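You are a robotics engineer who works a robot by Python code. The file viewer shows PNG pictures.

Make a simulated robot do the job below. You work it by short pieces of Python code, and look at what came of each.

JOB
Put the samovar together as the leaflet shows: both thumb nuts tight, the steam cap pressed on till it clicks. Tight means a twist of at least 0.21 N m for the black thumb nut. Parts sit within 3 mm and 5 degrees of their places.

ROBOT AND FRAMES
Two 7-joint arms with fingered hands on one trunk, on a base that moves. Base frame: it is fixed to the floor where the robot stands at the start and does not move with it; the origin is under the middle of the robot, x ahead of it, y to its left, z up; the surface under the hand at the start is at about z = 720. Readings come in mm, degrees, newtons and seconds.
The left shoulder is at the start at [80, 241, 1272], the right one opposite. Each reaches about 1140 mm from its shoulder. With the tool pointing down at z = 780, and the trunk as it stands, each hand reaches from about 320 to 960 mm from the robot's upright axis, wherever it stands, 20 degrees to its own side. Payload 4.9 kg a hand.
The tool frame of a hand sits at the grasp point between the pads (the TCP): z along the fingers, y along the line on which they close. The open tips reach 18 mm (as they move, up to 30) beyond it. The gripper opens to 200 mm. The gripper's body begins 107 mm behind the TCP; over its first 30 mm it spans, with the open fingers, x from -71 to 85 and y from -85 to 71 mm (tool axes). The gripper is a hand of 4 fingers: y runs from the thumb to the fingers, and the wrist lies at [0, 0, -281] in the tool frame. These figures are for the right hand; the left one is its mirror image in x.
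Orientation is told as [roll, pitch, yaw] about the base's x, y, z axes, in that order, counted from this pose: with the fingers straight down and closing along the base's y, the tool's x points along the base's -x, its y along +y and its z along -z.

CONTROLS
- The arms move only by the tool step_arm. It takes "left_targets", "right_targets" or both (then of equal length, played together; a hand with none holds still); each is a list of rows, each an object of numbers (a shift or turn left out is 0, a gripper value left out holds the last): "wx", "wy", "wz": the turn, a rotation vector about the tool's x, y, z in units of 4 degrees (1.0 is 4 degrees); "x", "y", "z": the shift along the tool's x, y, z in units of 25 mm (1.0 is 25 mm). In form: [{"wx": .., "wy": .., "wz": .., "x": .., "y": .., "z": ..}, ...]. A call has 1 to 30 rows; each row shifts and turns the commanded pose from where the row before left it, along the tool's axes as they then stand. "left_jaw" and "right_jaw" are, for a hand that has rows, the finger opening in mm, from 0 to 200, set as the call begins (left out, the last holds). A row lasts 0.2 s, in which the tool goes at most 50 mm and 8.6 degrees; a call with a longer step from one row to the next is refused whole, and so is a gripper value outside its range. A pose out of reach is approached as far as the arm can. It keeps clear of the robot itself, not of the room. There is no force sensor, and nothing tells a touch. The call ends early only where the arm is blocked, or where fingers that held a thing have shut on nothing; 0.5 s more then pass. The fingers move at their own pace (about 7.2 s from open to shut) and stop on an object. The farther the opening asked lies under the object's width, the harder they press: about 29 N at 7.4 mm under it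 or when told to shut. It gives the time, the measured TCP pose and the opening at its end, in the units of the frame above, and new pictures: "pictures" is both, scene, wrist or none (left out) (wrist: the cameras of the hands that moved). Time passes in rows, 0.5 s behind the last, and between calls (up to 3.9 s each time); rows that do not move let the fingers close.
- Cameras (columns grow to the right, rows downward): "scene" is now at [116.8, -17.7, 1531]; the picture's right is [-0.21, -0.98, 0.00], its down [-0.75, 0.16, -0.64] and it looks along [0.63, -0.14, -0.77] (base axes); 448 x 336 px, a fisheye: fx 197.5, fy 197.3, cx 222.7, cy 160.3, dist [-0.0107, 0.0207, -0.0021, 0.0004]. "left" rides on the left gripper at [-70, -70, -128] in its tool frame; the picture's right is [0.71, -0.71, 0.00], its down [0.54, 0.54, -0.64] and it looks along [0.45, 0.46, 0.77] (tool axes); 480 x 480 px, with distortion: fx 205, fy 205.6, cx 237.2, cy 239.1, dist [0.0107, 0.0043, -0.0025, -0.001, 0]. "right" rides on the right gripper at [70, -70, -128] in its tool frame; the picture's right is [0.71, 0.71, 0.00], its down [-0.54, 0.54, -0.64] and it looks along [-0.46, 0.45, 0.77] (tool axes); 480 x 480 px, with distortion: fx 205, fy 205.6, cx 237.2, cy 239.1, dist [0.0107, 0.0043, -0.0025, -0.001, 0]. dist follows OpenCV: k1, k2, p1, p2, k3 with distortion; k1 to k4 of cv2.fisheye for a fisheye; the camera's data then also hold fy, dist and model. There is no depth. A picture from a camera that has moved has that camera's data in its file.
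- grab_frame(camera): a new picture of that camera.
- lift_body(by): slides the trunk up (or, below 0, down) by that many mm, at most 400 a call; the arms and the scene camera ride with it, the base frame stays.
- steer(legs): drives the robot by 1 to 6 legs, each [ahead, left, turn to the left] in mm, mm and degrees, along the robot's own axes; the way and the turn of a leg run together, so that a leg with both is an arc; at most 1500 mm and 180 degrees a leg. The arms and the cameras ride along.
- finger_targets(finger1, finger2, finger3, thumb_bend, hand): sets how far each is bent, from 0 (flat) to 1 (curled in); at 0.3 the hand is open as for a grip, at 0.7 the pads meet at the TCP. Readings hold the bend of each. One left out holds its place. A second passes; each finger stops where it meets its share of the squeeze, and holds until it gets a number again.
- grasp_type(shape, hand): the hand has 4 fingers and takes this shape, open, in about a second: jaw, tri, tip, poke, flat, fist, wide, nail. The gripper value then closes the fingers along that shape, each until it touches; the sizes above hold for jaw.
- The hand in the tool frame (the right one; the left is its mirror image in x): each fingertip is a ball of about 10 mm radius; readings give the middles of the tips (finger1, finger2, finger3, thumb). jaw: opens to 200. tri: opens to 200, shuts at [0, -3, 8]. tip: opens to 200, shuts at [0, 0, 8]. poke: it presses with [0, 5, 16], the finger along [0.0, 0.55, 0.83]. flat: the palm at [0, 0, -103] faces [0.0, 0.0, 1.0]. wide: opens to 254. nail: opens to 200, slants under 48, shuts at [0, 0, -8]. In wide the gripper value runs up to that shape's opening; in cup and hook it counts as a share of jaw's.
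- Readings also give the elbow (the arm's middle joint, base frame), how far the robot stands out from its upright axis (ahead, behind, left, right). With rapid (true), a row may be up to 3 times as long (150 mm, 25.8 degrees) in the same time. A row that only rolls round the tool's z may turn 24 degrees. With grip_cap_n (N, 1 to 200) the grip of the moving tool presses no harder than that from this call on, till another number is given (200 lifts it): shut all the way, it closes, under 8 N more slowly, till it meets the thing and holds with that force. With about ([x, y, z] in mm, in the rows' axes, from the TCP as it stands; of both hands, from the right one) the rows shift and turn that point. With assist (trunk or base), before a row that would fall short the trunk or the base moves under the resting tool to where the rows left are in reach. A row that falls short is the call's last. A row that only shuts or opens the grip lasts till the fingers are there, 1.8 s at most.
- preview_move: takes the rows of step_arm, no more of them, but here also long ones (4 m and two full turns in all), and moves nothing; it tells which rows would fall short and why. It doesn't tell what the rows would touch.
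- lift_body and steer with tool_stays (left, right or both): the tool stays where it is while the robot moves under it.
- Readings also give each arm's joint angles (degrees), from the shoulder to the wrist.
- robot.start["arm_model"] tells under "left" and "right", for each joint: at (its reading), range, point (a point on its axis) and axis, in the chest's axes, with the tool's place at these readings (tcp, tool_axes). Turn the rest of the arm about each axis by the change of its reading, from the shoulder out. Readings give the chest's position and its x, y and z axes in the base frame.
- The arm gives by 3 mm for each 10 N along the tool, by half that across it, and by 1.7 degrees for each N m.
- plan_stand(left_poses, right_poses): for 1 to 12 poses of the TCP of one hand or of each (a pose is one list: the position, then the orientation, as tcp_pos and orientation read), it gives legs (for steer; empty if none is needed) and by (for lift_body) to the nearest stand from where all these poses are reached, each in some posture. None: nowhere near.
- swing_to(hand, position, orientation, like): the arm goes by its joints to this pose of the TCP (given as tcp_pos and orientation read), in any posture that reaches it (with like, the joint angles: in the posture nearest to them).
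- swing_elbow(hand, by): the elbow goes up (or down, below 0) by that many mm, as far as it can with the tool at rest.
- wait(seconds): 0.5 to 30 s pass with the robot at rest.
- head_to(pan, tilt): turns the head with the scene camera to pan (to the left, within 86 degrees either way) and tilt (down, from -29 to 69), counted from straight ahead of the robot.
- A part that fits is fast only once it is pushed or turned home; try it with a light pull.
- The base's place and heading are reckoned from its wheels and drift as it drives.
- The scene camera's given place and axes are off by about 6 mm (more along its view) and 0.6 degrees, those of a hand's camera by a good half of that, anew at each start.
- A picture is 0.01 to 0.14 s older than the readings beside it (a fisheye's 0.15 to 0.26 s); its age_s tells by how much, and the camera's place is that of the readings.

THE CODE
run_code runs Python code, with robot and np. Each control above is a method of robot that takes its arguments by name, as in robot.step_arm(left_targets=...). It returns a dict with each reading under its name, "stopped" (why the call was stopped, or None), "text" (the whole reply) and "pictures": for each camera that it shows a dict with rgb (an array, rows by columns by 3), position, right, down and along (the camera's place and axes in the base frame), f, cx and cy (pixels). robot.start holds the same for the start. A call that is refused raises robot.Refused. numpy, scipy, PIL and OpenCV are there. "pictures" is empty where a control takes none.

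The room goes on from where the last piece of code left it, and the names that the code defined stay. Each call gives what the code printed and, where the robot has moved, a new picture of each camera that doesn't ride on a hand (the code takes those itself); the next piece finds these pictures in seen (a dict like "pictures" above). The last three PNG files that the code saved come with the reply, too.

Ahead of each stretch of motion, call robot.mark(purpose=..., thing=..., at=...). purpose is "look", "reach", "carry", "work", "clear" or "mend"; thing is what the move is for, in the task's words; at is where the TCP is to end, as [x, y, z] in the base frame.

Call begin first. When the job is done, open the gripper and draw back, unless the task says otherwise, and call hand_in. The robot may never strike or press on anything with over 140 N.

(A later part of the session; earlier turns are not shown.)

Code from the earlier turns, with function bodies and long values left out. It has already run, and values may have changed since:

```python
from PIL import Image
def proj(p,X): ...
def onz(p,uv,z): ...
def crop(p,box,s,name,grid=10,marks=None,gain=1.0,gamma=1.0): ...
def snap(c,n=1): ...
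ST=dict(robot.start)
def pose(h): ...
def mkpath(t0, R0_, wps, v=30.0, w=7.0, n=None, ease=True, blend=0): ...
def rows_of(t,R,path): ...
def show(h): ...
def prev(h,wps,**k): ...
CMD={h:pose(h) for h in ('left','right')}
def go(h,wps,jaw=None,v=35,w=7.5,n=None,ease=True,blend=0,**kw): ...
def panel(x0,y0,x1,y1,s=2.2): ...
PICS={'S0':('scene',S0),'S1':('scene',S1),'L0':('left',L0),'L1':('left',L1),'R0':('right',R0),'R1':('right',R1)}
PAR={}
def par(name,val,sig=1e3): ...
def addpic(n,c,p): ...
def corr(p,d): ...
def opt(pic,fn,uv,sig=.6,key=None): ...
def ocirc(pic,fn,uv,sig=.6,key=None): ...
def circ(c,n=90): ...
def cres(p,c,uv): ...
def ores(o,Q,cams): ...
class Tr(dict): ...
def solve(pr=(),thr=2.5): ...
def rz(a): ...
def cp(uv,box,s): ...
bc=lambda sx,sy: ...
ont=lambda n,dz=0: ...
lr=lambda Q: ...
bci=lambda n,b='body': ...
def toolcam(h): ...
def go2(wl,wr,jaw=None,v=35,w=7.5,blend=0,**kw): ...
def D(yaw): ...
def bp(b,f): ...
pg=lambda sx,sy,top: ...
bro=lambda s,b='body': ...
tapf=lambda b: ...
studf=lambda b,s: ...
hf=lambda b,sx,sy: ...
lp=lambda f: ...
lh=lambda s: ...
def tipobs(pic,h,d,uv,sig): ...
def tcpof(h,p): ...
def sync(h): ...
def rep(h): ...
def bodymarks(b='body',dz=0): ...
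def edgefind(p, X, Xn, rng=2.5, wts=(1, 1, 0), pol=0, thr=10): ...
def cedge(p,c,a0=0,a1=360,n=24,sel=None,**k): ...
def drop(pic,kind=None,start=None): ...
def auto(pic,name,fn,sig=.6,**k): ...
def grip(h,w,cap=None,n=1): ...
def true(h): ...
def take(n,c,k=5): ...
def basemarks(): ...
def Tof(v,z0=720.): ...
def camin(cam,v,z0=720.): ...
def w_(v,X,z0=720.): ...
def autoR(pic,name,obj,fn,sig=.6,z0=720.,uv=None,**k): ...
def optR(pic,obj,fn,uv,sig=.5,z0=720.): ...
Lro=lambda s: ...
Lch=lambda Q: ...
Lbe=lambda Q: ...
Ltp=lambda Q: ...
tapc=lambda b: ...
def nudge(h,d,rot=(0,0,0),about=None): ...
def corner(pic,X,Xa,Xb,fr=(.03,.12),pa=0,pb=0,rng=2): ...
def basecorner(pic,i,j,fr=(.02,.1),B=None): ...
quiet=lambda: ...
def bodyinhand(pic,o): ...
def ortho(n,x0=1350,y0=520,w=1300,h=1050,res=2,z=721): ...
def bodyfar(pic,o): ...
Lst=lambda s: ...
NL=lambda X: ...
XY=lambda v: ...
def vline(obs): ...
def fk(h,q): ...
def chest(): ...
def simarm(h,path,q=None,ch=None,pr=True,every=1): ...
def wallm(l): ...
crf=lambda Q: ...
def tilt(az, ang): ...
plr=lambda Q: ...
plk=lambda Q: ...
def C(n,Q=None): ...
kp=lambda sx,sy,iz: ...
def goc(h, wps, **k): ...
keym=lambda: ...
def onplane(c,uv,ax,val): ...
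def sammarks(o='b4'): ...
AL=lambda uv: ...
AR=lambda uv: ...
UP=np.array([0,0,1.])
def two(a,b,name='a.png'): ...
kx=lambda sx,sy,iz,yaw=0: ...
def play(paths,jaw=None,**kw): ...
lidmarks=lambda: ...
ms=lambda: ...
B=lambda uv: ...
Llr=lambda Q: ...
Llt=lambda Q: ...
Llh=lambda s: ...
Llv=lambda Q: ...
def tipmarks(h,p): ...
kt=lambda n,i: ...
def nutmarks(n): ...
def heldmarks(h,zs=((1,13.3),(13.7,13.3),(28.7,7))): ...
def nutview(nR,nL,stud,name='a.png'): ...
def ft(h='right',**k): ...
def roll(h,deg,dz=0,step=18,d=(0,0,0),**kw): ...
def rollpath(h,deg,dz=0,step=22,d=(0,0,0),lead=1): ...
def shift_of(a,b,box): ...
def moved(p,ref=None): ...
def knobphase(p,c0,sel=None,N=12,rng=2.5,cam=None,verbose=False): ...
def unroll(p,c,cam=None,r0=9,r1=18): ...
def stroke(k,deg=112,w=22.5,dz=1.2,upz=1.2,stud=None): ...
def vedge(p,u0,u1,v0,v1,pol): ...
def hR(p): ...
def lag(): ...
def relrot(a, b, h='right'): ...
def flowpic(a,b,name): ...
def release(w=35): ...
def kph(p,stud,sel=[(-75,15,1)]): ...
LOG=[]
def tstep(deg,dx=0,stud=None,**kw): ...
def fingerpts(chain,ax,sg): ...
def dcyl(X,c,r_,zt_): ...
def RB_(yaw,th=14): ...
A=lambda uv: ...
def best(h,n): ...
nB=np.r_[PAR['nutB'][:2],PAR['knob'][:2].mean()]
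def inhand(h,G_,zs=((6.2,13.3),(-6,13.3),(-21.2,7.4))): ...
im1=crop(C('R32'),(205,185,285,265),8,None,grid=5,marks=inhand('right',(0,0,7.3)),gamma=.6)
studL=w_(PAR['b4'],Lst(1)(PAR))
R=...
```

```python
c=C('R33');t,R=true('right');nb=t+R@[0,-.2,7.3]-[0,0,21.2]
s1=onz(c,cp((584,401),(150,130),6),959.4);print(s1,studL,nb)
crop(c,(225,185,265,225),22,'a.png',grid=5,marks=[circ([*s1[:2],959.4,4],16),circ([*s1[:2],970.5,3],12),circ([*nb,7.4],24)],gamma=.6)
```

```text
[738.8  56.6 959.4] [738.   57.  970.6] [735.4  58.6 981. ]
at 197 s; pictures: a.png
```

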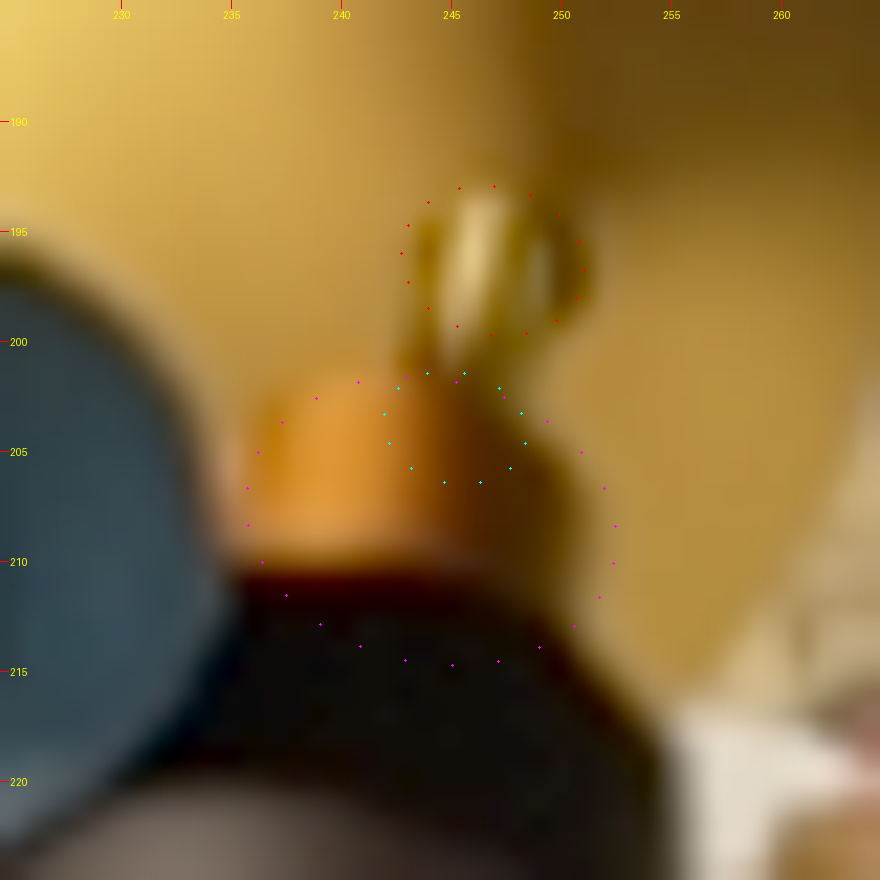

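```python
d=np.array([3.3,-1.9,0])
r=play({'right':[nudge('right',d*a-UP*dz) for a,dz in((.7,2.5),(1,5.5),(1,8))]});rep('right')
take('R34','right');take('L36','left')
t,R=true('right');nb=t+R@[0,-.2,7.3]-[0,0,21.2]
two(crop(C('R34'),(225,185,265,225),18,None,grid=5,marks=[circ([*nb[:2],959.4,4],16),circ([*nb[:2],970.5,3],12),circ([*nb,7.4],24)],gamma=.6),crop(C('L36'),(230,268,270,308),18,None,grid=5,gamma=.7))
```

```text
right t 198.4 pos [739.7, 58.6, 1000.9] ori [0.0, -13.9, -67.7] w 23.5 q [-16.2, 92.9, -93.7, 71.3, 84.1, -97.4, 46.6] elb [522.0, -253.7, 1293.1] stop None
   err [-0.9  1.8  1. ] [0.1 0.  0.3]
   cam-tcp right [ 739.6   58.8 1000.6] [-0.03, -13.91, -67.73] err [-1.1  2.   0.7] [0.08, 0.06, 0.26]
   tips [[116.1, 0.5, 5.8], [0.0, 21.7, 8.1], [-115.6, 0.5, 6.2], [0.2, -20.2, 6.8]] [0.26, 0.65, 0.26, 0.65]
at 198 s; pictures: scene, a.png
```

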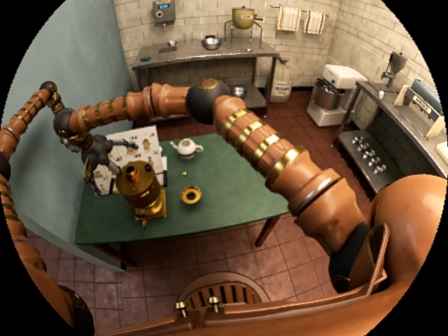

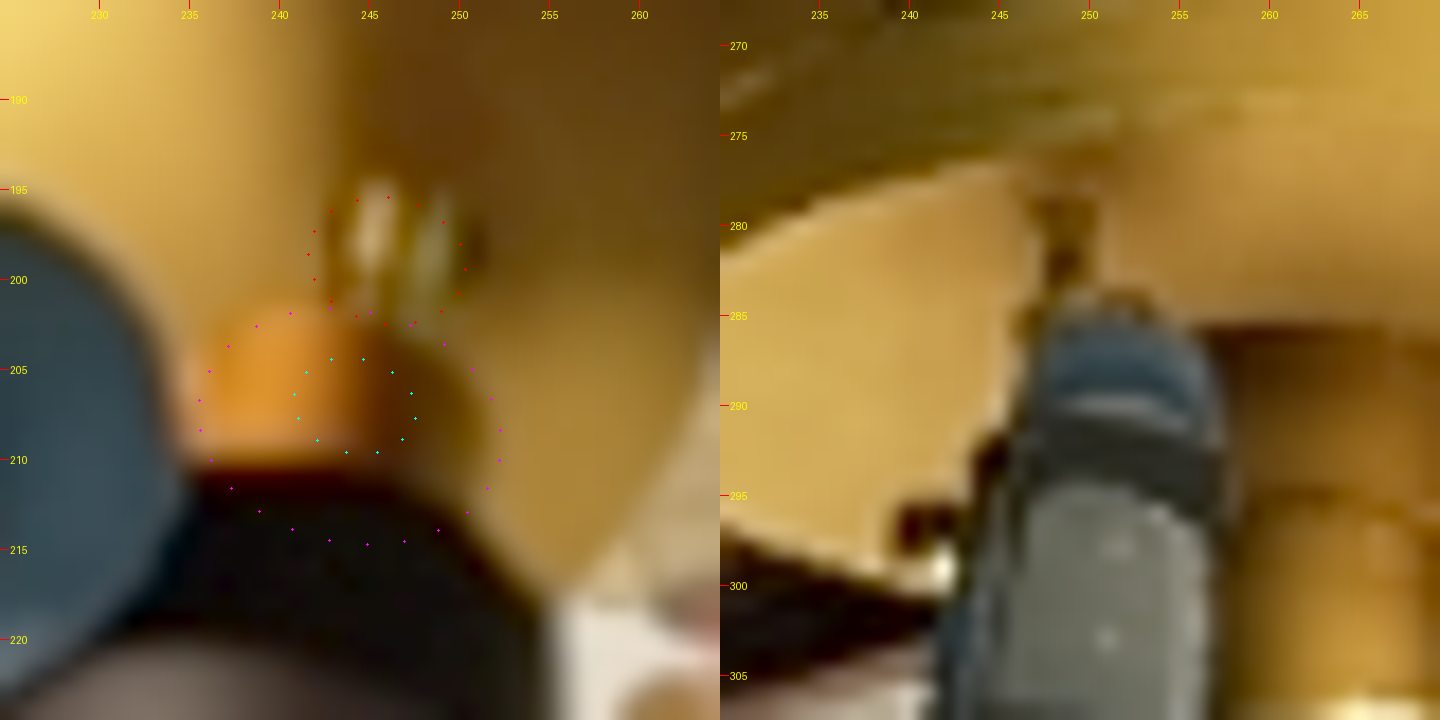

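```python
d=np.array([-.5,1.5,0])
r=play({'right':[nudge('right',d-UP*dz) for dz in(0,.5,2.5,5,8,10.5,12)]});rep('right')
take('R35','right');take('L37','left')
def nutview2(nR,nL,name='a.png'):
    two(crop(C(nR),(205,185,285,265),10,None,grid=5,marks=inhand('right',(0,0,7.3))[::2],gamma=.6),crop(C(nL),(228,268,272,312),18,None,grid=5,marks=[circ([*studL[:2],959.4,7.4],16),circ([*studL[:2],959.4+27.5,13.3],16)],gamma=.7),name)
nutview2('R35','L37')
```

```text
right t 200.1 pos [737.9, 59.0, 991.0] ori [0.1, -13.9, -67.7] w 25.4 q [-16.4, 92.1, -93.8, 71.2, 83.4, -97.0, 46.8] elb [521.5, -251.3, 1285.5] stop None
   err [-2.2  0.7  3.1] [ 0.1 -0.1  0.3]
   cam-tcp right [738.5  59.  991.7] [0.1, -13.94, -67.75] err [-1.7  0.7  3.9] [0.09, -0.07, 0.27]
   tips [[116.1, 0.5, 5.8], [0.0, 21.2, 6.9], [-115.6, 0.5, 6.2], [0.2, -20.2, 6.8]] [0.26, 0.66, 0.26, 0.65]
at 200 s; pictures: scene, a.png
```

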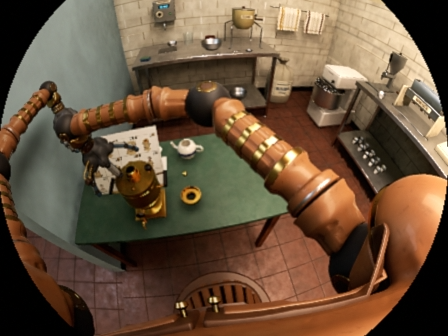

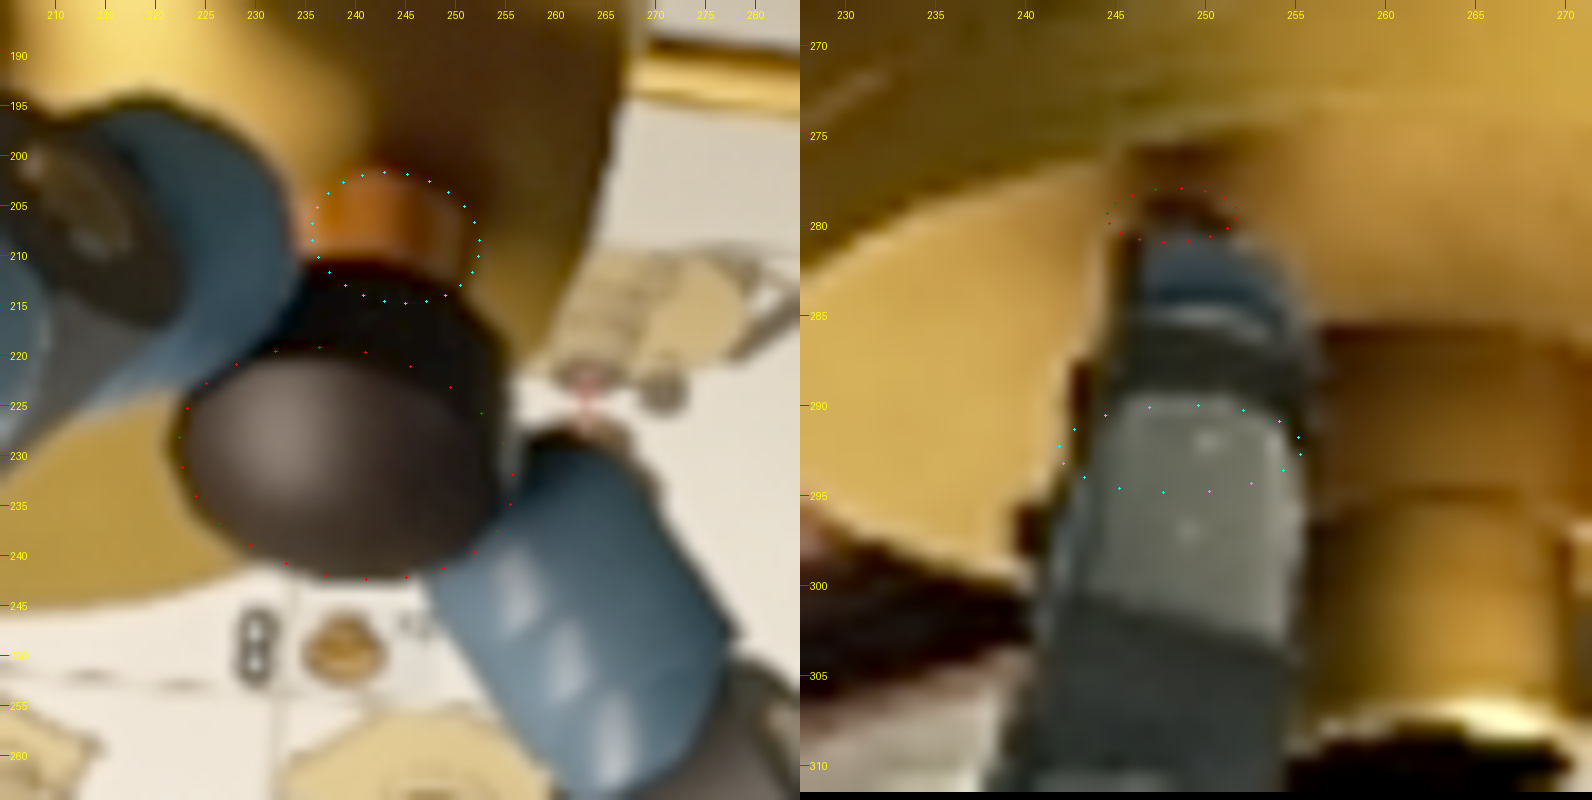

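```python
robot.mark(purpose='work',thing='thumb nut',at=[float(studL[0]),float(studL[1]),987])
Gc=CMD['right'][0]+7.3*CMD['right'][1][:,2];YAW=-68.
def cone(y1,dz=0,step=16,lead=1,dx=0,early=True):
    global Gc,YAW
    n=int(np.ceil(abs(y1-YAW)/step));sp=np.ones(n+1 if n>2 else n)
    if n>2: sp[0]=sp[-1]=.5
    s=np.r_[np.zeros(lead),np.cumsum(sp)/sp.sum()];path=[];d=RB_(y1)[:,0]*dx;d[2]=0
    for a in s:
        R=RB_(YAW+(y1-YAW)*a);path.append((Gc+UP*dz*(min(1,a*4) if early else a)+d*a-7.3*R[:,2],R))
    Gc=Gc+UP*dz+d;YAW=y1;return path
r=play({'right':cone(-182,dz=1.,lead=0)},rapid=True);rep('right');lag()
take('Rt1','right');take('Lt1','left');nutview2('Rt1','Lt1');print(kph(Rt1,studL+[0,0,4]))
crop(Lt1,(140,160,340,330),4,'b.png')
```

```text
right t 202.2 pos [741.8, 57.2, 990.8] ori [0.2, -13.9, 178.3] w 24.7 q [-16.5, 87.0, -84.7, 55.1, 95.7, -100.5, 146.2] elb [521.2, -251.0, 1250.6] stop None
   err [-0.8  0.6  1.9] [-0.2 -0.1  0.3]
   cam-tcp right [741.9  56.8 991.3] [0.21, -13.91, 178.24] err [-0.7  0.2  2.5] [-0.21, -0.08, 0.29]
   tips [[116.1, 0.5, 5.8], [1.0, 20.4, 7.5], [-115.6, 0.5, 6.2], [0.3, -21.6, 7.3]] [0.26, 0.66, 0.26, 0.65]
   LAG mm 0.35 yaw err 0.29 [1.0, 20.4, 7.5] [0.3, -21.6, 7.3]
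None
at 202 s; pictures: scene, a.png, b.png
```

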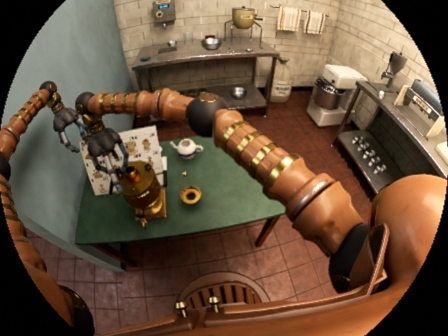

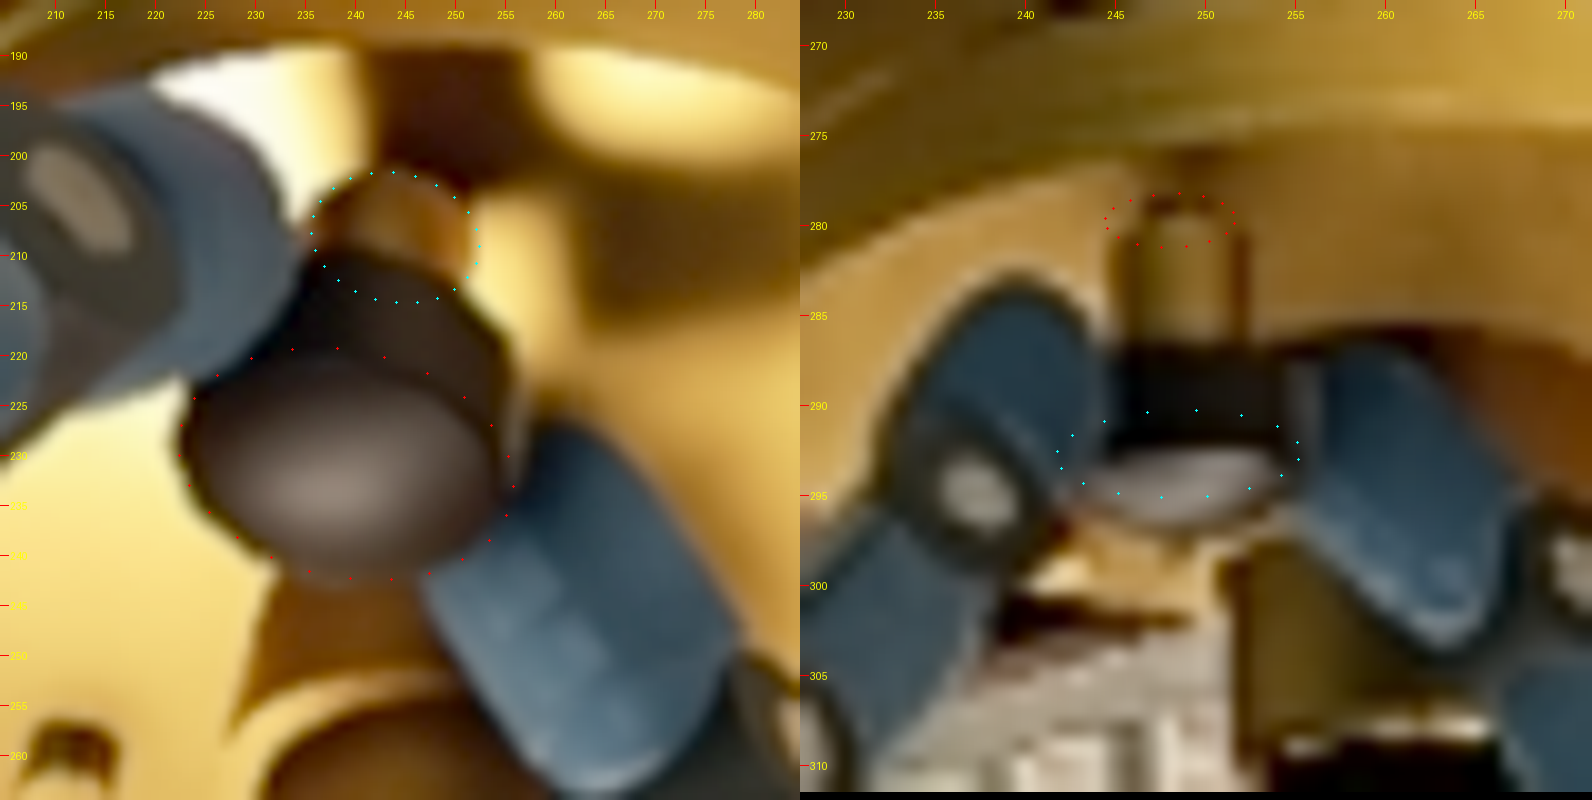

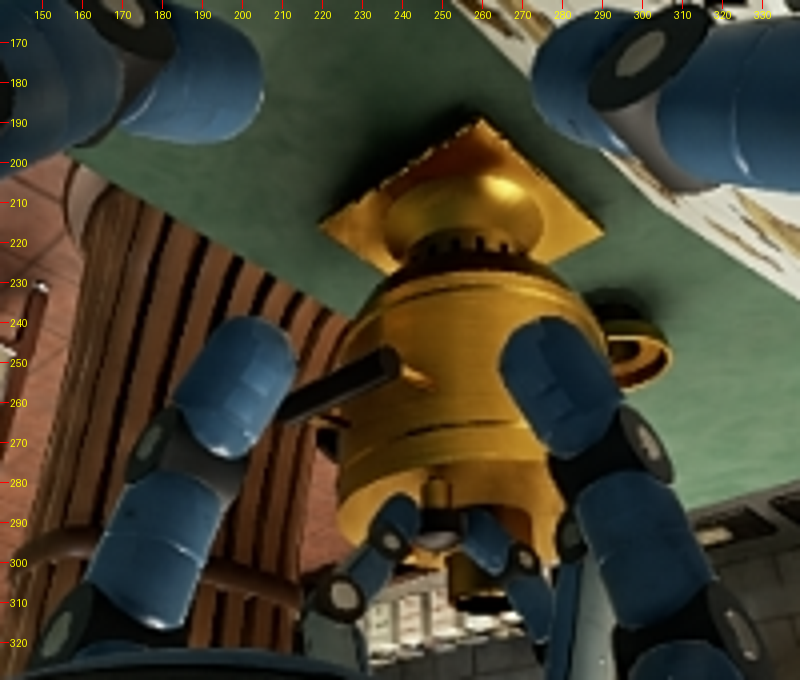

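```python
def hL(p): c=vedge(p,250,262,224,231,1);return np.round([vedge(p,246,251,282,289,-1),vedge(p,246,251,288,295,1),c],2).tolist()
print(hL(Lt1))
def stroke2(k,up_=.9,w=22):
    with quiet():
        r=play({'right':cone(-68,dz=up_,step=19)},jaw={'right':35},rapid=True,grip_cap_n=200);s1=r['stopped'];e1=pose('right')[0]-CMD['right'][0]
        if not s1 and np.abs(e1).max()<4: r=play({'right':cone(-182,dz=-1.2)},jaw={'right':w},rapid=True)
    take('Rt%d'%k,'right',3);p=take('Lt%d'%k,'left',3);f=ST['right_fingertips'];lg=(f[1][0]-f[3][0])/2;s=shift_of(L34,p,(214,208,230,224));s2=shift_of(L34,p,(280,210,295,225))
    print(k,ST['time_s'],'err back',e1,'err',pose('right')[0]-CMD['right'][0],'w',ST['right_gripper_width'],'lag',round(lg,2),'h',hL(p),'base',s,s2,s1,r['stopped'])
    return not(s1 or r['stopped'] or np.abs(e1).max()>=4 or lg>1.6 or s is None or np.abs(s).max()>1)
for k in range(2,6):
    if not stroke2(k,up_=2. if k==2 else .9): break
nutview2('Rt%d'%k,'Lt%d'%k)
```

```text
[286.34, 292.66, 227.39]
2 207.7 err back [-0.9  0.   1.6] err [-2.7  0.9  0.5] w 23.5 lag 0.6 h [286.2, 292.64, 227.36] base [-0.27, -0.27] [0.24, 0.09] None None
3 213.5 err back [-2.7  0.   2. ] err [-2.1  1.   1.3] w 26.5 lag 0.5 h [285.78, 292.3, 227.06] base [-0.18, -0.33] [0.1, -0.04] None None
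4 219.1 err back [-3.1  0.3  1.5] err [-2.7  1.2  1.5] w 25.7 lag 1.05 h [285.8, 292.24, 227.35] base [-0.2, -0.46] [0.24, 0.09] None None
5 224.5 err back [-3.2  2.   1.6] err [-2.7  1.3  1.7] w 24.7 lag 0.5 h [285.55, 291.72, 227.11] base [-0.01, -0.52] [0.15, 0.05] None None
at 225 s; pictures: scene, a.png
```

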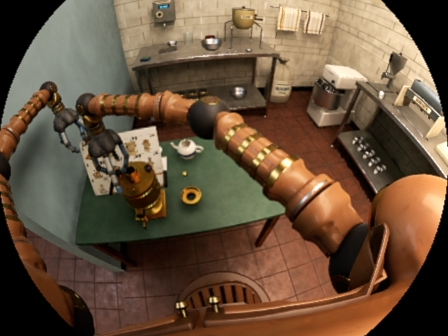

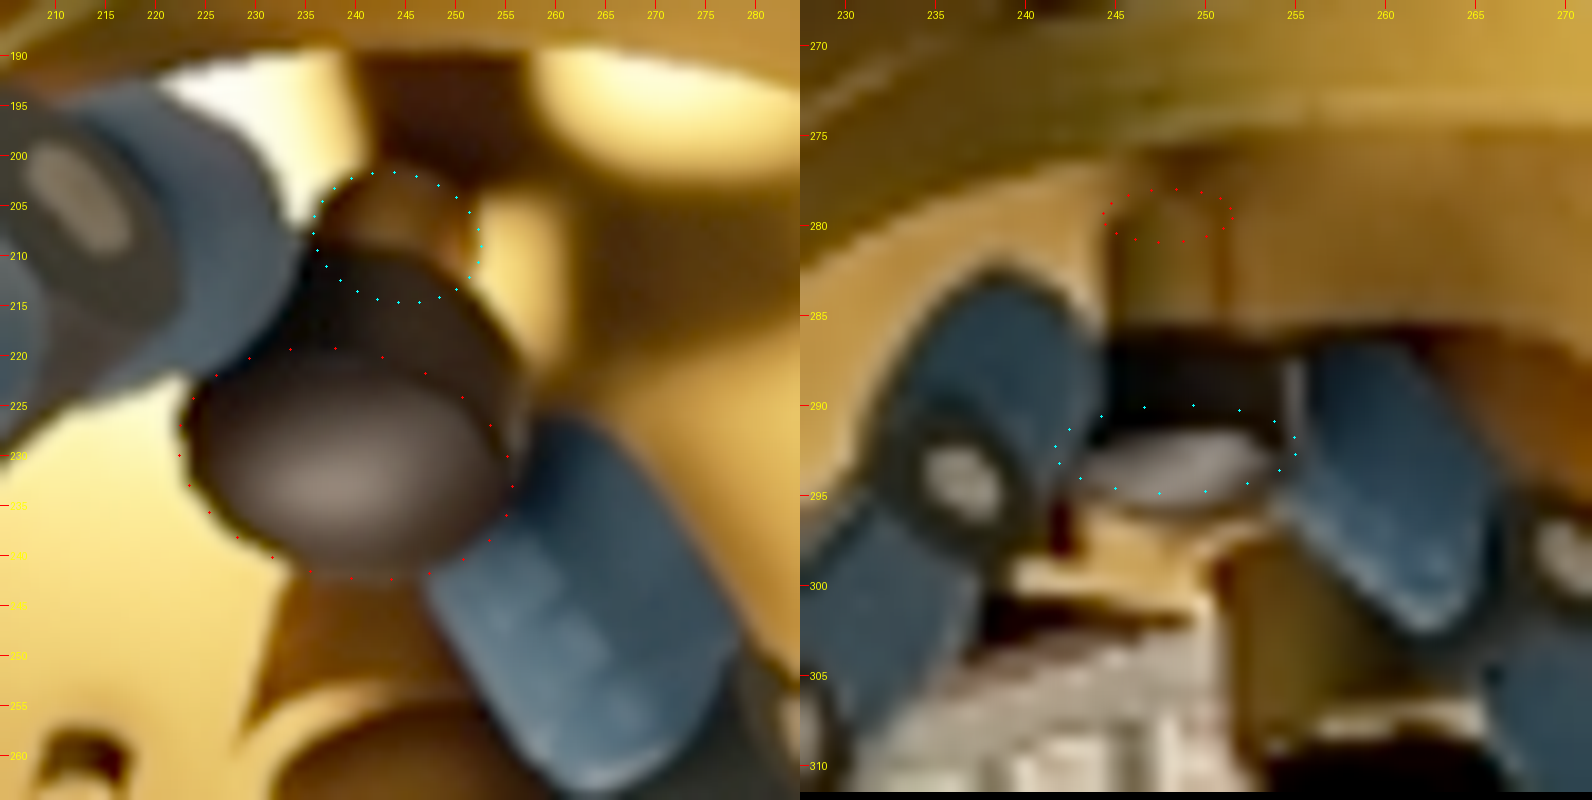

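```python
SL=np.array([738.4,57.0]);COR=np.array([.5,-.8,0])
def gerr(): t,R=true('right');return (t+7.3*R[:,2])[:2]-SL
def stroke2(k,up_=.9,w=22):
    global Gc,COR
    Gc=Gc+COR
    with quiet():
        r=play({'right':cone(-68,dz=up_,step=19)},jaw={'right':35},rapid=True);s1=r['stopped'];e1=gerr()
        if not s1 and np.abs(e1).max()<3.5: r=play({'right':cone(-182,dz=-1.2)},jaw={'right':w},rapid=True)
    e2=gerr();COR=np.r_[-.3*(e1+e2)/2,0]
    take('Rt%d'%k,'right',3);p=take('Lt%d'%k,'left',3);f=ST['right_fingertips'];lg=(f[1][0]-f[3][0])/2;s=shift_of(L34,p,(214,208,230,224));s2=shift_of(L34,p,(280,210,295,225))
    print(k,ST['time_s'],'off back',e1,'off end',e2,'z',ST['right_tcp_pos'][2],'lag',round(lg,2),'h',hL(p),'base',s,s2,s1,r['stopped'])
    return not(s1 or r['stopped'] or np.abs(e1).max()>=3.5 or lg>1.6 or s is None or np.abs(s).max()>1.2)
for k in range(6,14):
    if not stroke2(k): break
nutview2('Rt%d'%k,'Lt%d'%k);lag()
```

```text
6 230.3 off back [-0.7 -0.4] off end [-1.3  0.4] z 990.4 lag 0.2 h [285.45, 291.59, 226.9] base [-0.23, -0.42] [0.15, -0.12] None None
7 236.1 off back [ 0.2 -0.1] off end [-0.6  0.6] z 990.7 lag 0.75 h [285.35, 291.54, 227.12] base [-0.22, -0.18] [0.15, 0.07] None None
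8 241.7 off back [-0.2  1.5] off end [0.2 0.3] z 991.7 lag 0.3 h [285.27, 291.49, 227.18] base [-0.07, -0.13] [0.2, 0.07] None None
9 247.5 off back [-0.8  0.5] off end [-1.2 -0.3] z 989.7 lag 0.9 h [285.43, 291.59, 227.43] base [-0.12, -0.05] [0.38, 0.16] None None
10 253.3 off back [-1.5  0.2] off end [ 0.3 -0. ] z 991.1 lag 0.7 h [285.46, 291.7, 227.47] base [-0.18, -0.26] [0.12, 0.02] None None
11 258.5 off back [0.1 0.2] off end [-0.4  1.2] z 990.1 lag 1.1 h [284.68, 291.12, 227.36] base [0.05, -0.02] [0.31, 0.17] None None
12 264.1 off back [-0.7 -0.2] off end [-1.   0.1] z 991.4 lag 1.15 h [284.82, 291.26, 227.44] base [-0.17, -0.38] [0.18, 0.06] None None
13 269.6 off back [-1.   0.1] off end [-0.9  0.4] z 990.7 lag 1.35 h [284.64, 291.01, 227.44] base [-0.25, -0.33] [0.3, 0.19] None None
   LAG mm 1.35 yaw err -0.1 [2.8, 20.7, 6.3] [0.1, -19.0, 6.1]
at 270 s; pictures: scene, a.png
```

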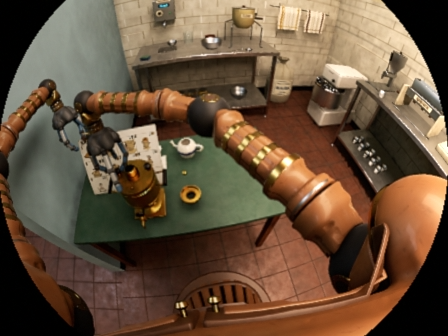

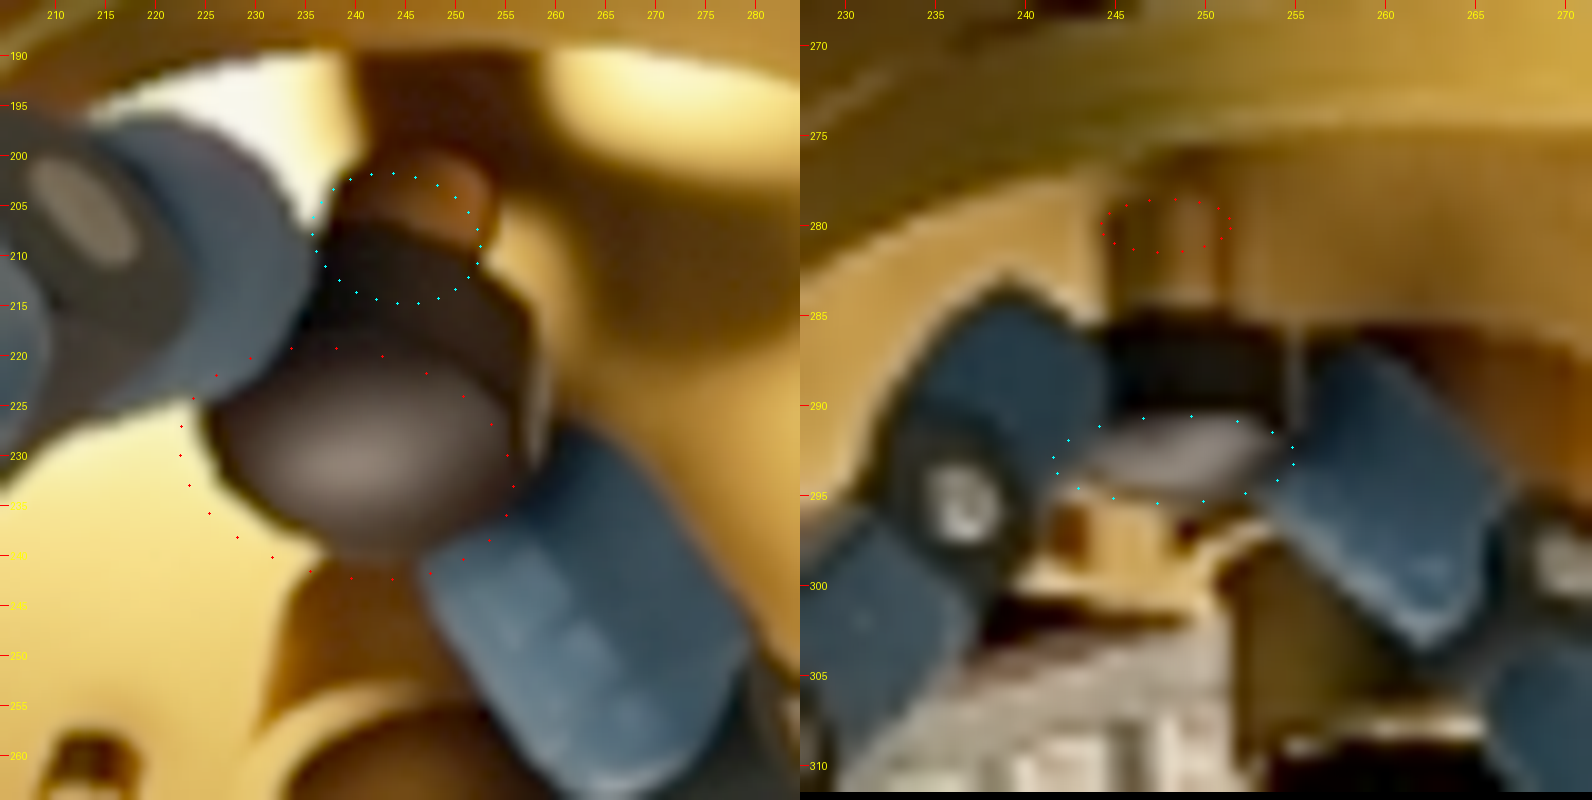

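```python
Gc=Gc+COR
r=play({'right':cone(-68,dz=-3,step=19)},jaw={'right':35},rapid=True);print(gerr());lag()
def cstep(deg,dx=0,dz=0,lead=0,step=None,**kw):
    with quiet(): r=play({'right':cone(YAW-deg,dz=dz,dx=dx,lead=lead,step=step or deg/2+.01)},**kw)
    print(ST['right_tcp_pos'],ST['right_orientation'],'off',gerr(),ST['stopped']);lag();a=snap('right',4);b=snap('left',4)
    print('  base',shift_of(L34,b,(214,208,230,224)),shift_of(L34,b,(280,210,295,225)));LOG.append((a,b,dict(ST),CMD['right']))
cstep(60,dz=-1.2,lead=1,step=14,jaw={'right':21.5},rapid=True)
Image.fromarray(np.hstack([np.array(crop(l[0],(205,190,290,265),8,None,gamma=.6)) for l in LOG[-1:]])).save('a.png')
```

```text
right t 272.1 pos [735.7, 59.1, 987.1] ori [0.3, -14.2, -67.6] w 35.3 q [-16.1, 90.8, -91.6, 72.2, 81.1, -98.8, 47.1] elb [523.6, -253.5, 1272.6] stop None
   err [-6.3  2.3  3.7] [-0.1 -0.3  0.5]
[-1.2  0. ]
   LAG mm 0.95 yaw err 0.36 [1.5, 24.5, 6.4] [-0.4, -23.0, 6.5]
[737.0, 59.3, 986.0] [0.3, -14.0, -127.7] off [-2.5  0.1] None
   LAG mm 1.65 yaw err 0.38 [3.1, 21.5, 4.9] [-0.2, -18.8, 5.8]
  base [-0.19, -0.29] [0.15, 0.05]
at 275 s; pictures: scene, a.png
```

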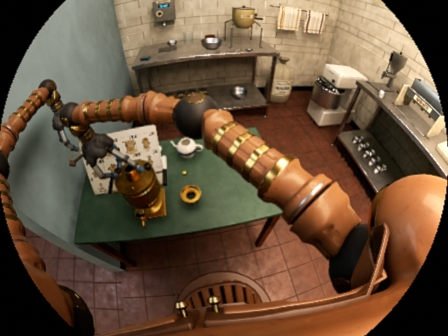

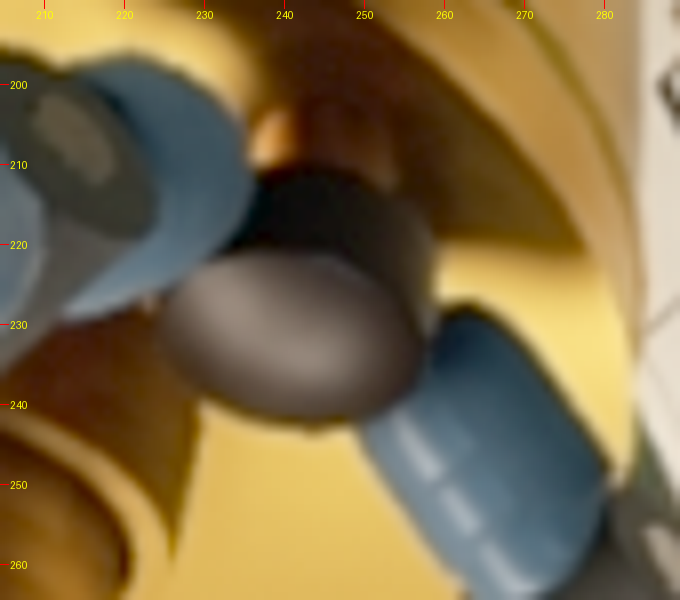

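```python
print([kph(l[0],studL,[(-55,18,1)]) for l in LOG[-1:]])
Gc=Gc+[1,0,0]
cstep(25,step=8.4)
print(kph(LOG[-1][0],studL,[(-85,18,1)]))
Image.fromarray(np.hstack([np.array(crop(l[0],(205,190,290,265),8,None,gamma=.6)) for l in LOG[-2:]])).save('a.png')
```

```text
[None]
[740.6, 58.4, 986.8] [0.0, -14.3, -152.2] off [0.  0.2] None
   LAG mm 1.65 yaw err 0.79 [3.1, 21.5, 4.9] [-0.2, -18.8, 5.8]
  base [-0.19, -0.36] [0.12, -0.02]
(5.1, 0.1, 0.11, [741.0, 58.9, 986.6, 15.4])
at 276 s; pictures: scene, a.png
```

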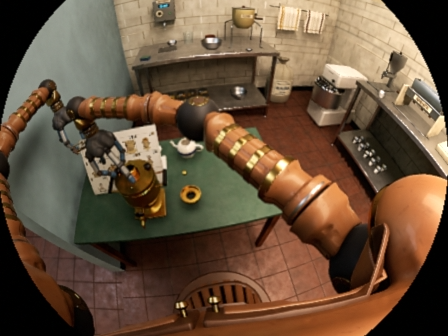

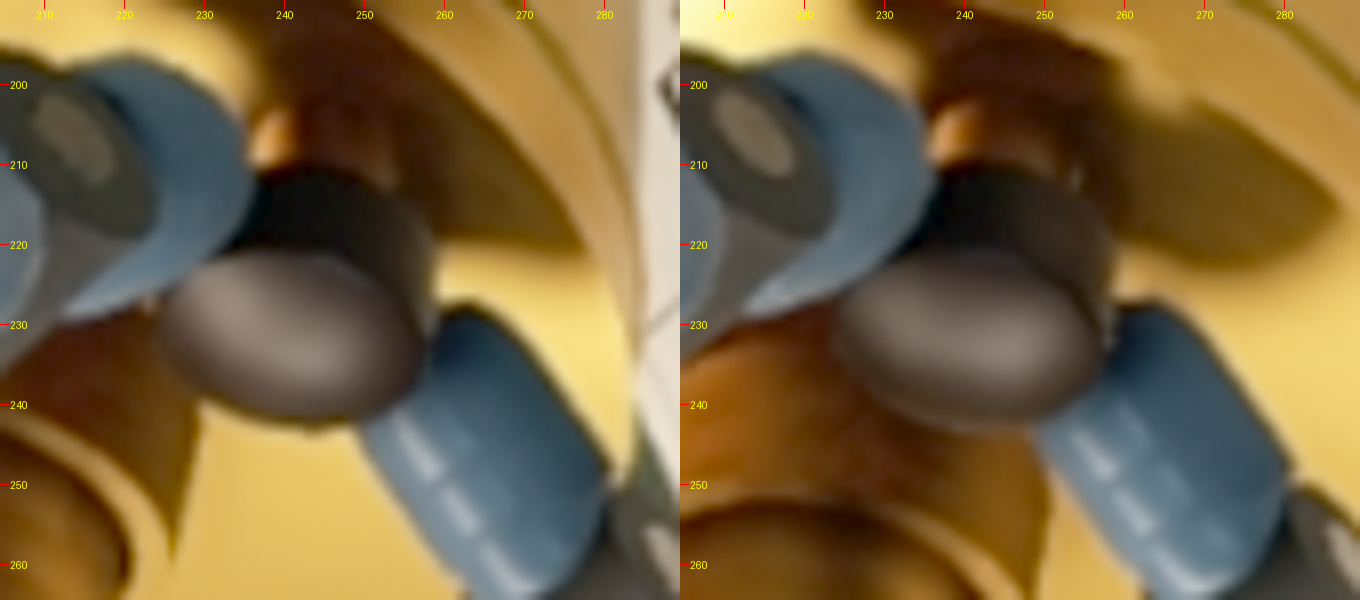

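```python
cstep(29,step=8.4)
print(hL(LOG[-1][1]))
Image.fromarray(np.hstack([np.array(crop(l[0],(205,190,290,265),8,None,gamma=.6)) for l in LOG[-2:]])).save('a.png')
```

```text
[739.4, 57.6, 987.0] [0.1, -13.7, 178.7] off [-0.5  0.4] None
   LAG mm 2.55 yaw err 0.81 [4.9, 20.8, 5.0] [-0.2, -18.8, 5.8]
  base [-0.22, -0.53] [0.16, 0.05]
[284.4, 291.0, 227.41]
at 278 s; pictures: scene, a.png
```

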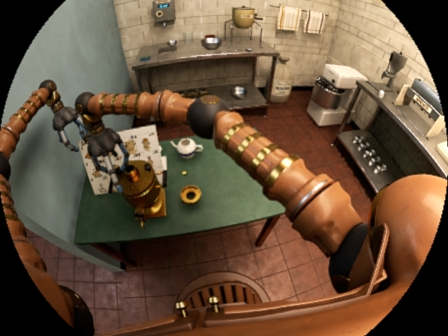

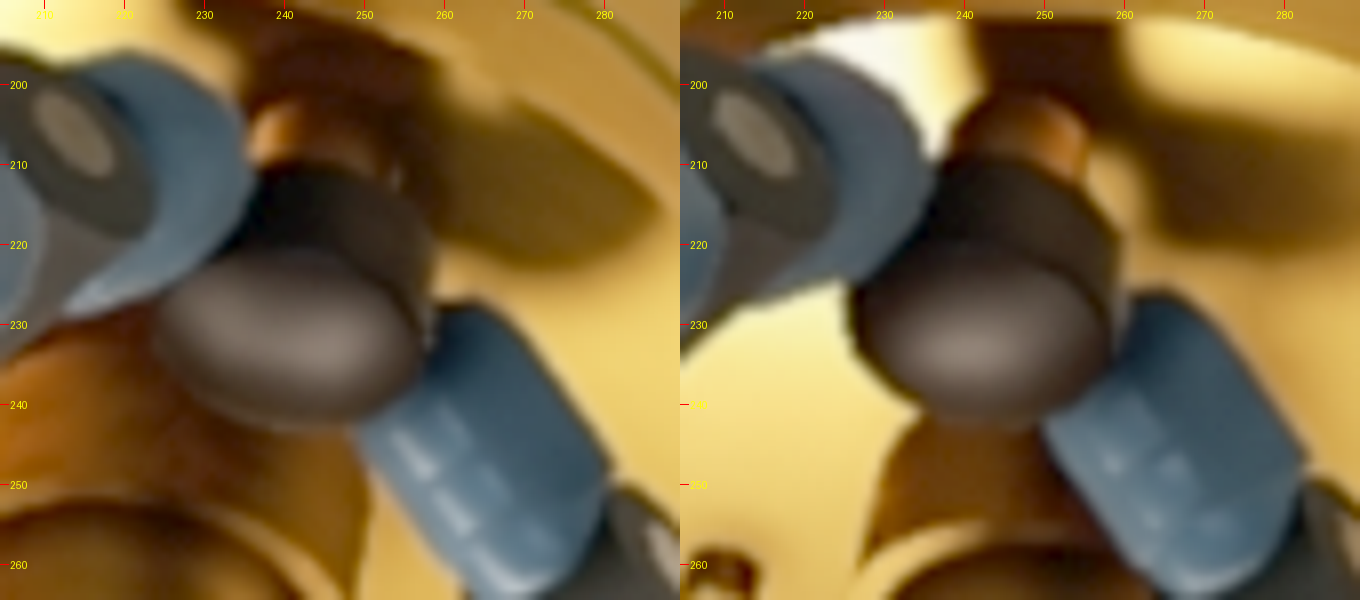

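```python
r=play({'right':cone(-98,dz=.8,step=19)},jaw={'right':37},rapid=True);print(gerr());lag()
cstep(16,dz=-1.,dx=-2.2,lead=1,jaw={'right':14})
cstep(10,dx=-.8)
for l in LOG[-2:]: print(kph(l[0],studL,[(-40,18,1),(130,230,-1)]))
Image.fromarray(np.hstack([np.array(crop(l[0],(205,190,290,265),8,None,gamma=.6)) for l in LOG[-2:]])).save('a.png')
```

```text
right t 280.4 pos [737.9, 59.0, 987.4] ori [0.2, -14.2, -97.6] w 37.1 q [-19.6, 89.8, -90.0, 62.3, 84.7, -103.0, 70.7] elb [518.4, -225.1, 1266.2] stop None
   err [-6.   2.1  4.4] [-0.2 -0.2  0.4]
[-0.4  0.4]
   LAG mm 2.8 yaw err 0.48 [5.3, 23.2, 4.4] [-0.3, -22.3, 6.8]
[737.7, 55.3, 987.8] [0.2, -14.1, -113.4] off [-0.  -2.8] None
   LAG mm 3.2 yaw err 0.68 [6.4, 21.1, 5.4] [0.0, -16.9, 5.1]
  base [-0.18, -0.55] [0.25, 0.15]
[737.0, 54.8, 987.3] [0.4, -14.1, -123.1] off [-1.1 -3.4] None
   LAG mm 4.35 yaw err 0.96 [8.7, 20.1, 4.2] [0.0, -16.9, 5.1]
  base [-0.28, -0.4] [0.23, 0.19]
(17.2, 0.12, 0.08, [742.1, 54.8, 986.6, 13.0])
(20.8, 0.07, 0.07, [740.7, 56.6, 986.6, 13.0])
at 283 s; pictures: scene, a.png
```

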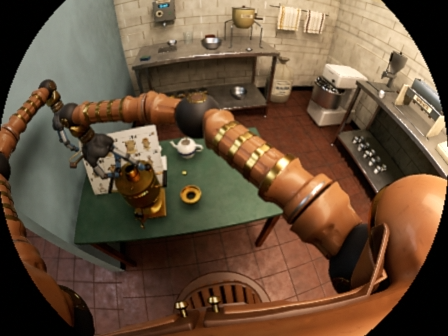

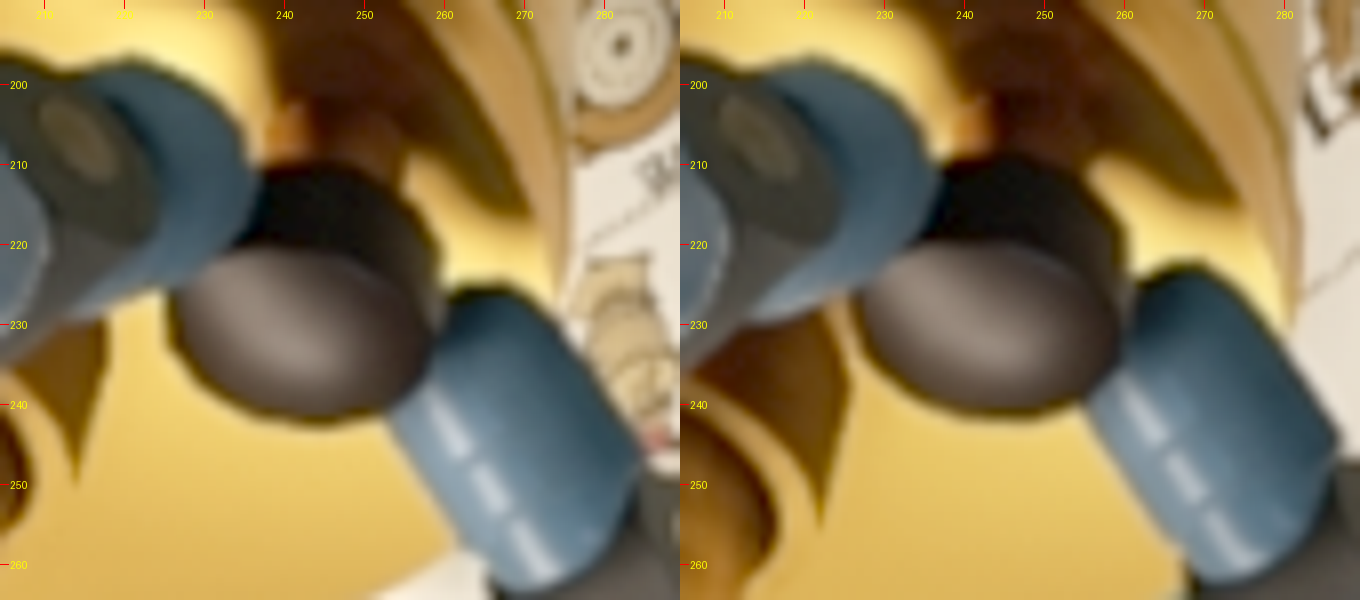

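```python
cstep(10,dx=-.8)
f=ST['right_fingertips']
if f[1][0]<12: cstep(10,dx=-.3)
for l in LOG[-2:]: print(kph(l[0],studL,[(-20,18,1),(130,230,-1)]))
Image.fromarray(np.hstack([np.array(crop(l[0],(205,190,290,265),6,None,gamma=.6)) for l in LOG[-3:]])).save('a.png')
```

```text
[737.3, 55.3, 987.3] [0.0, -13.9, -133.1] off [-1.6 -2.8] None
   LAG mm 4.5 yaw err 0.9 [8.7, 20.1, 4.2] [-0.3, -17.0, 5.9]
  base [-0.12, -0.38] [0.17, 0.12]
[738.1, 55.7, 987.4] [0.0, -13.9, -142.6] off [-1.6 -2.3] None
   LAG mm 4.25 yaw err 1.39 [8.7, 20.1, 4.2] [0.2, -17.1, 4.7]
  base [-0.32, -0.5] [0.2, 0.23]
(23.0, 0.15, 0.11, [739.1, 56.2, 986.6, 13.6])
(22.9, 0.51, 0.19, [735.3, 58.1, 986.6, 14.0])
at 285 s; pictures: scene, a.png
```

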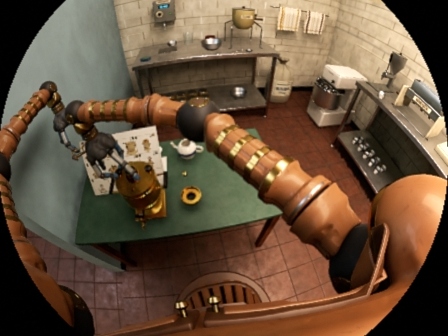

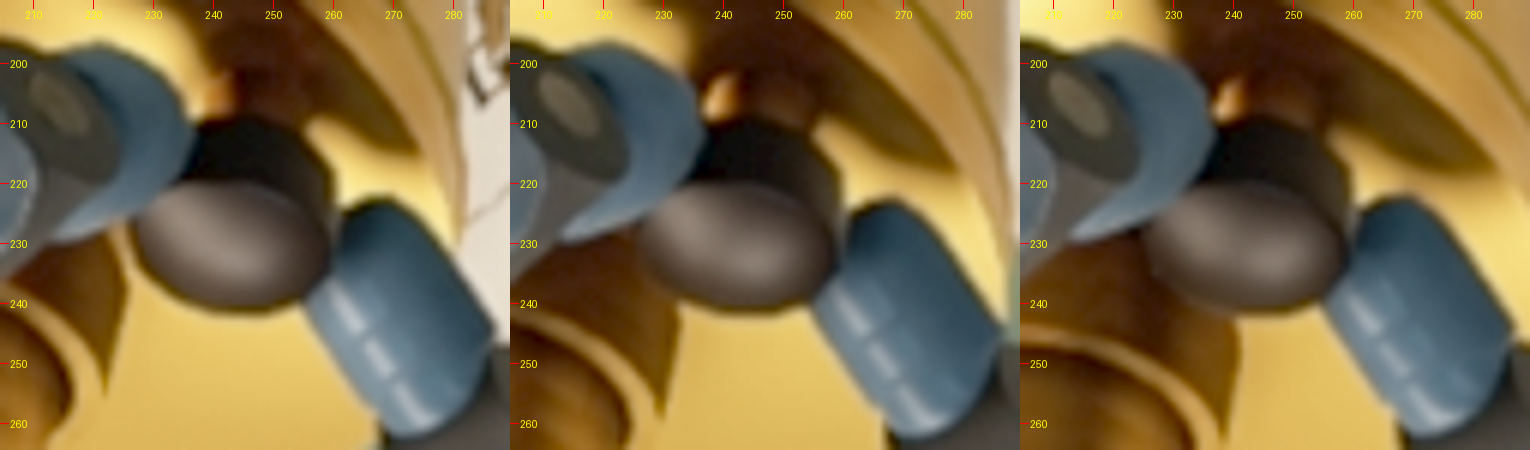

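```python
cstep(9)
Image.fromarray(np.hstack([np.array(crop(l[0],(205,190,290,265),6,None,gamma=.6)) for l in LOG[-3:]])).save('a.png')
```

```text
[737.9, 55.5, 986.8] [0.3, -14.0, -151.5] off [-1.4 -2.5] None
   LAG mm 5.85 yaw err 1.55 [12.1, 19.8, 4.5] [0.4, -18.8, 6.2]
  base [-0.21, -0.38] [0.19, 0.12]
at 287 s; pictures: scene, a.png
```

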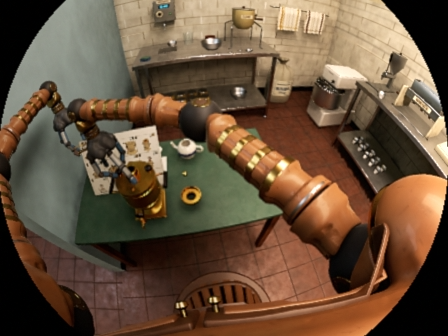

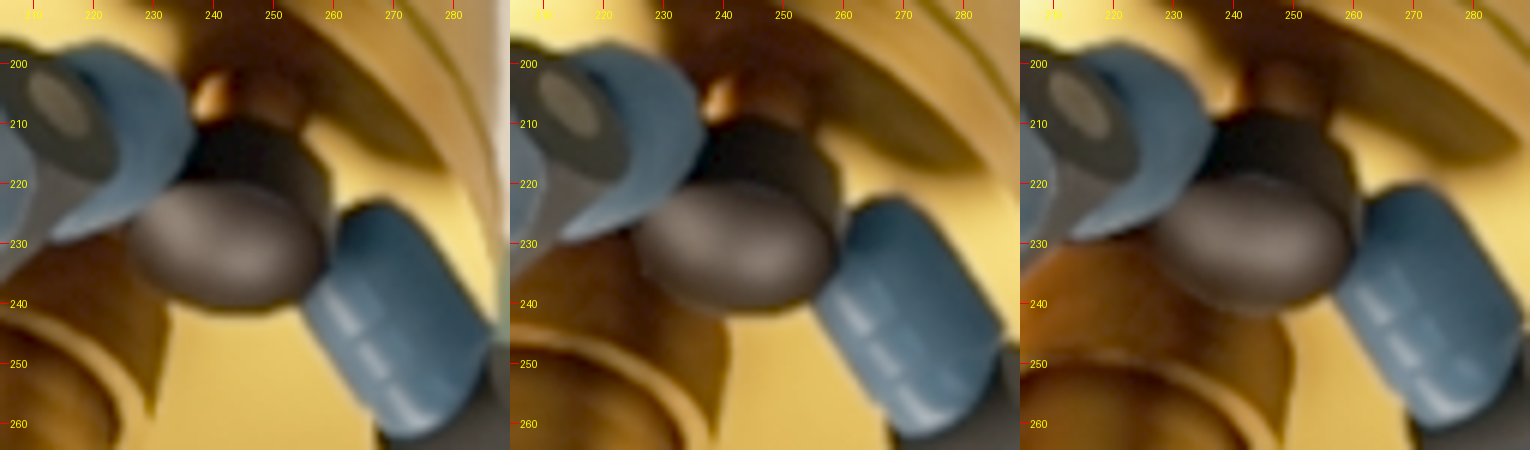

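```python
a_,b_=release(42);lag();p=snap('left',3);print(shift_of(L34,p,(214,208,230,224)),shift_of(L34,p,(280,210,295,225)))
ims=[crop(C(n),(u-14,v-14,u+14,v+14),12,None,grid=5,gamma=.7) for n in('R21','L3','R10','R12') for u,v in [proj(C(n),PAR['cap'])[0].round()]]
Image.fromarray(np.hstack([np.array(i) for i in ims])).save('b.png')
ventW=w_(PAR['l2'],Llv(PAR));print(ventW,PAR['cap'],NL(PAR['cap']))
crop(C('R24'),(330,145,370,180),20,'a.png',grid=5,marks=[circ([*ventW,5.5],20),circ([*ventW[:2],959.4,5.5],20)])
```

```text
right t 292.8 pos [737.3, 55.6, 986.8] ori [0.2, -14.0, -152.5] w 41.9 q [-19.3, 86.2, -83.8, 54.3, 89.5, -105.0, 118.4] elb [520.1, -231.6, 1246.8] stop None
spring back deg [0.1, 0.09, -0.96] => Nm 0.56 shift [-1.2 -0.6 -0.2] [ 0.1 -0.2  0.1  0.1  0.1  0.   0.8]
   LAG mm 0.95 yaw err 0.57 [1.6, 29.0, 7.3] [-0.3, -29.0, 8.1]
[-0.19, -0.56] [0.13, 0.08]
[645.3  22.2 967.6] [ 787.5 -220.9  727.5] [816.7  43.2 727.5]
at 293 s; pictures: scene, b.png, a.png
```

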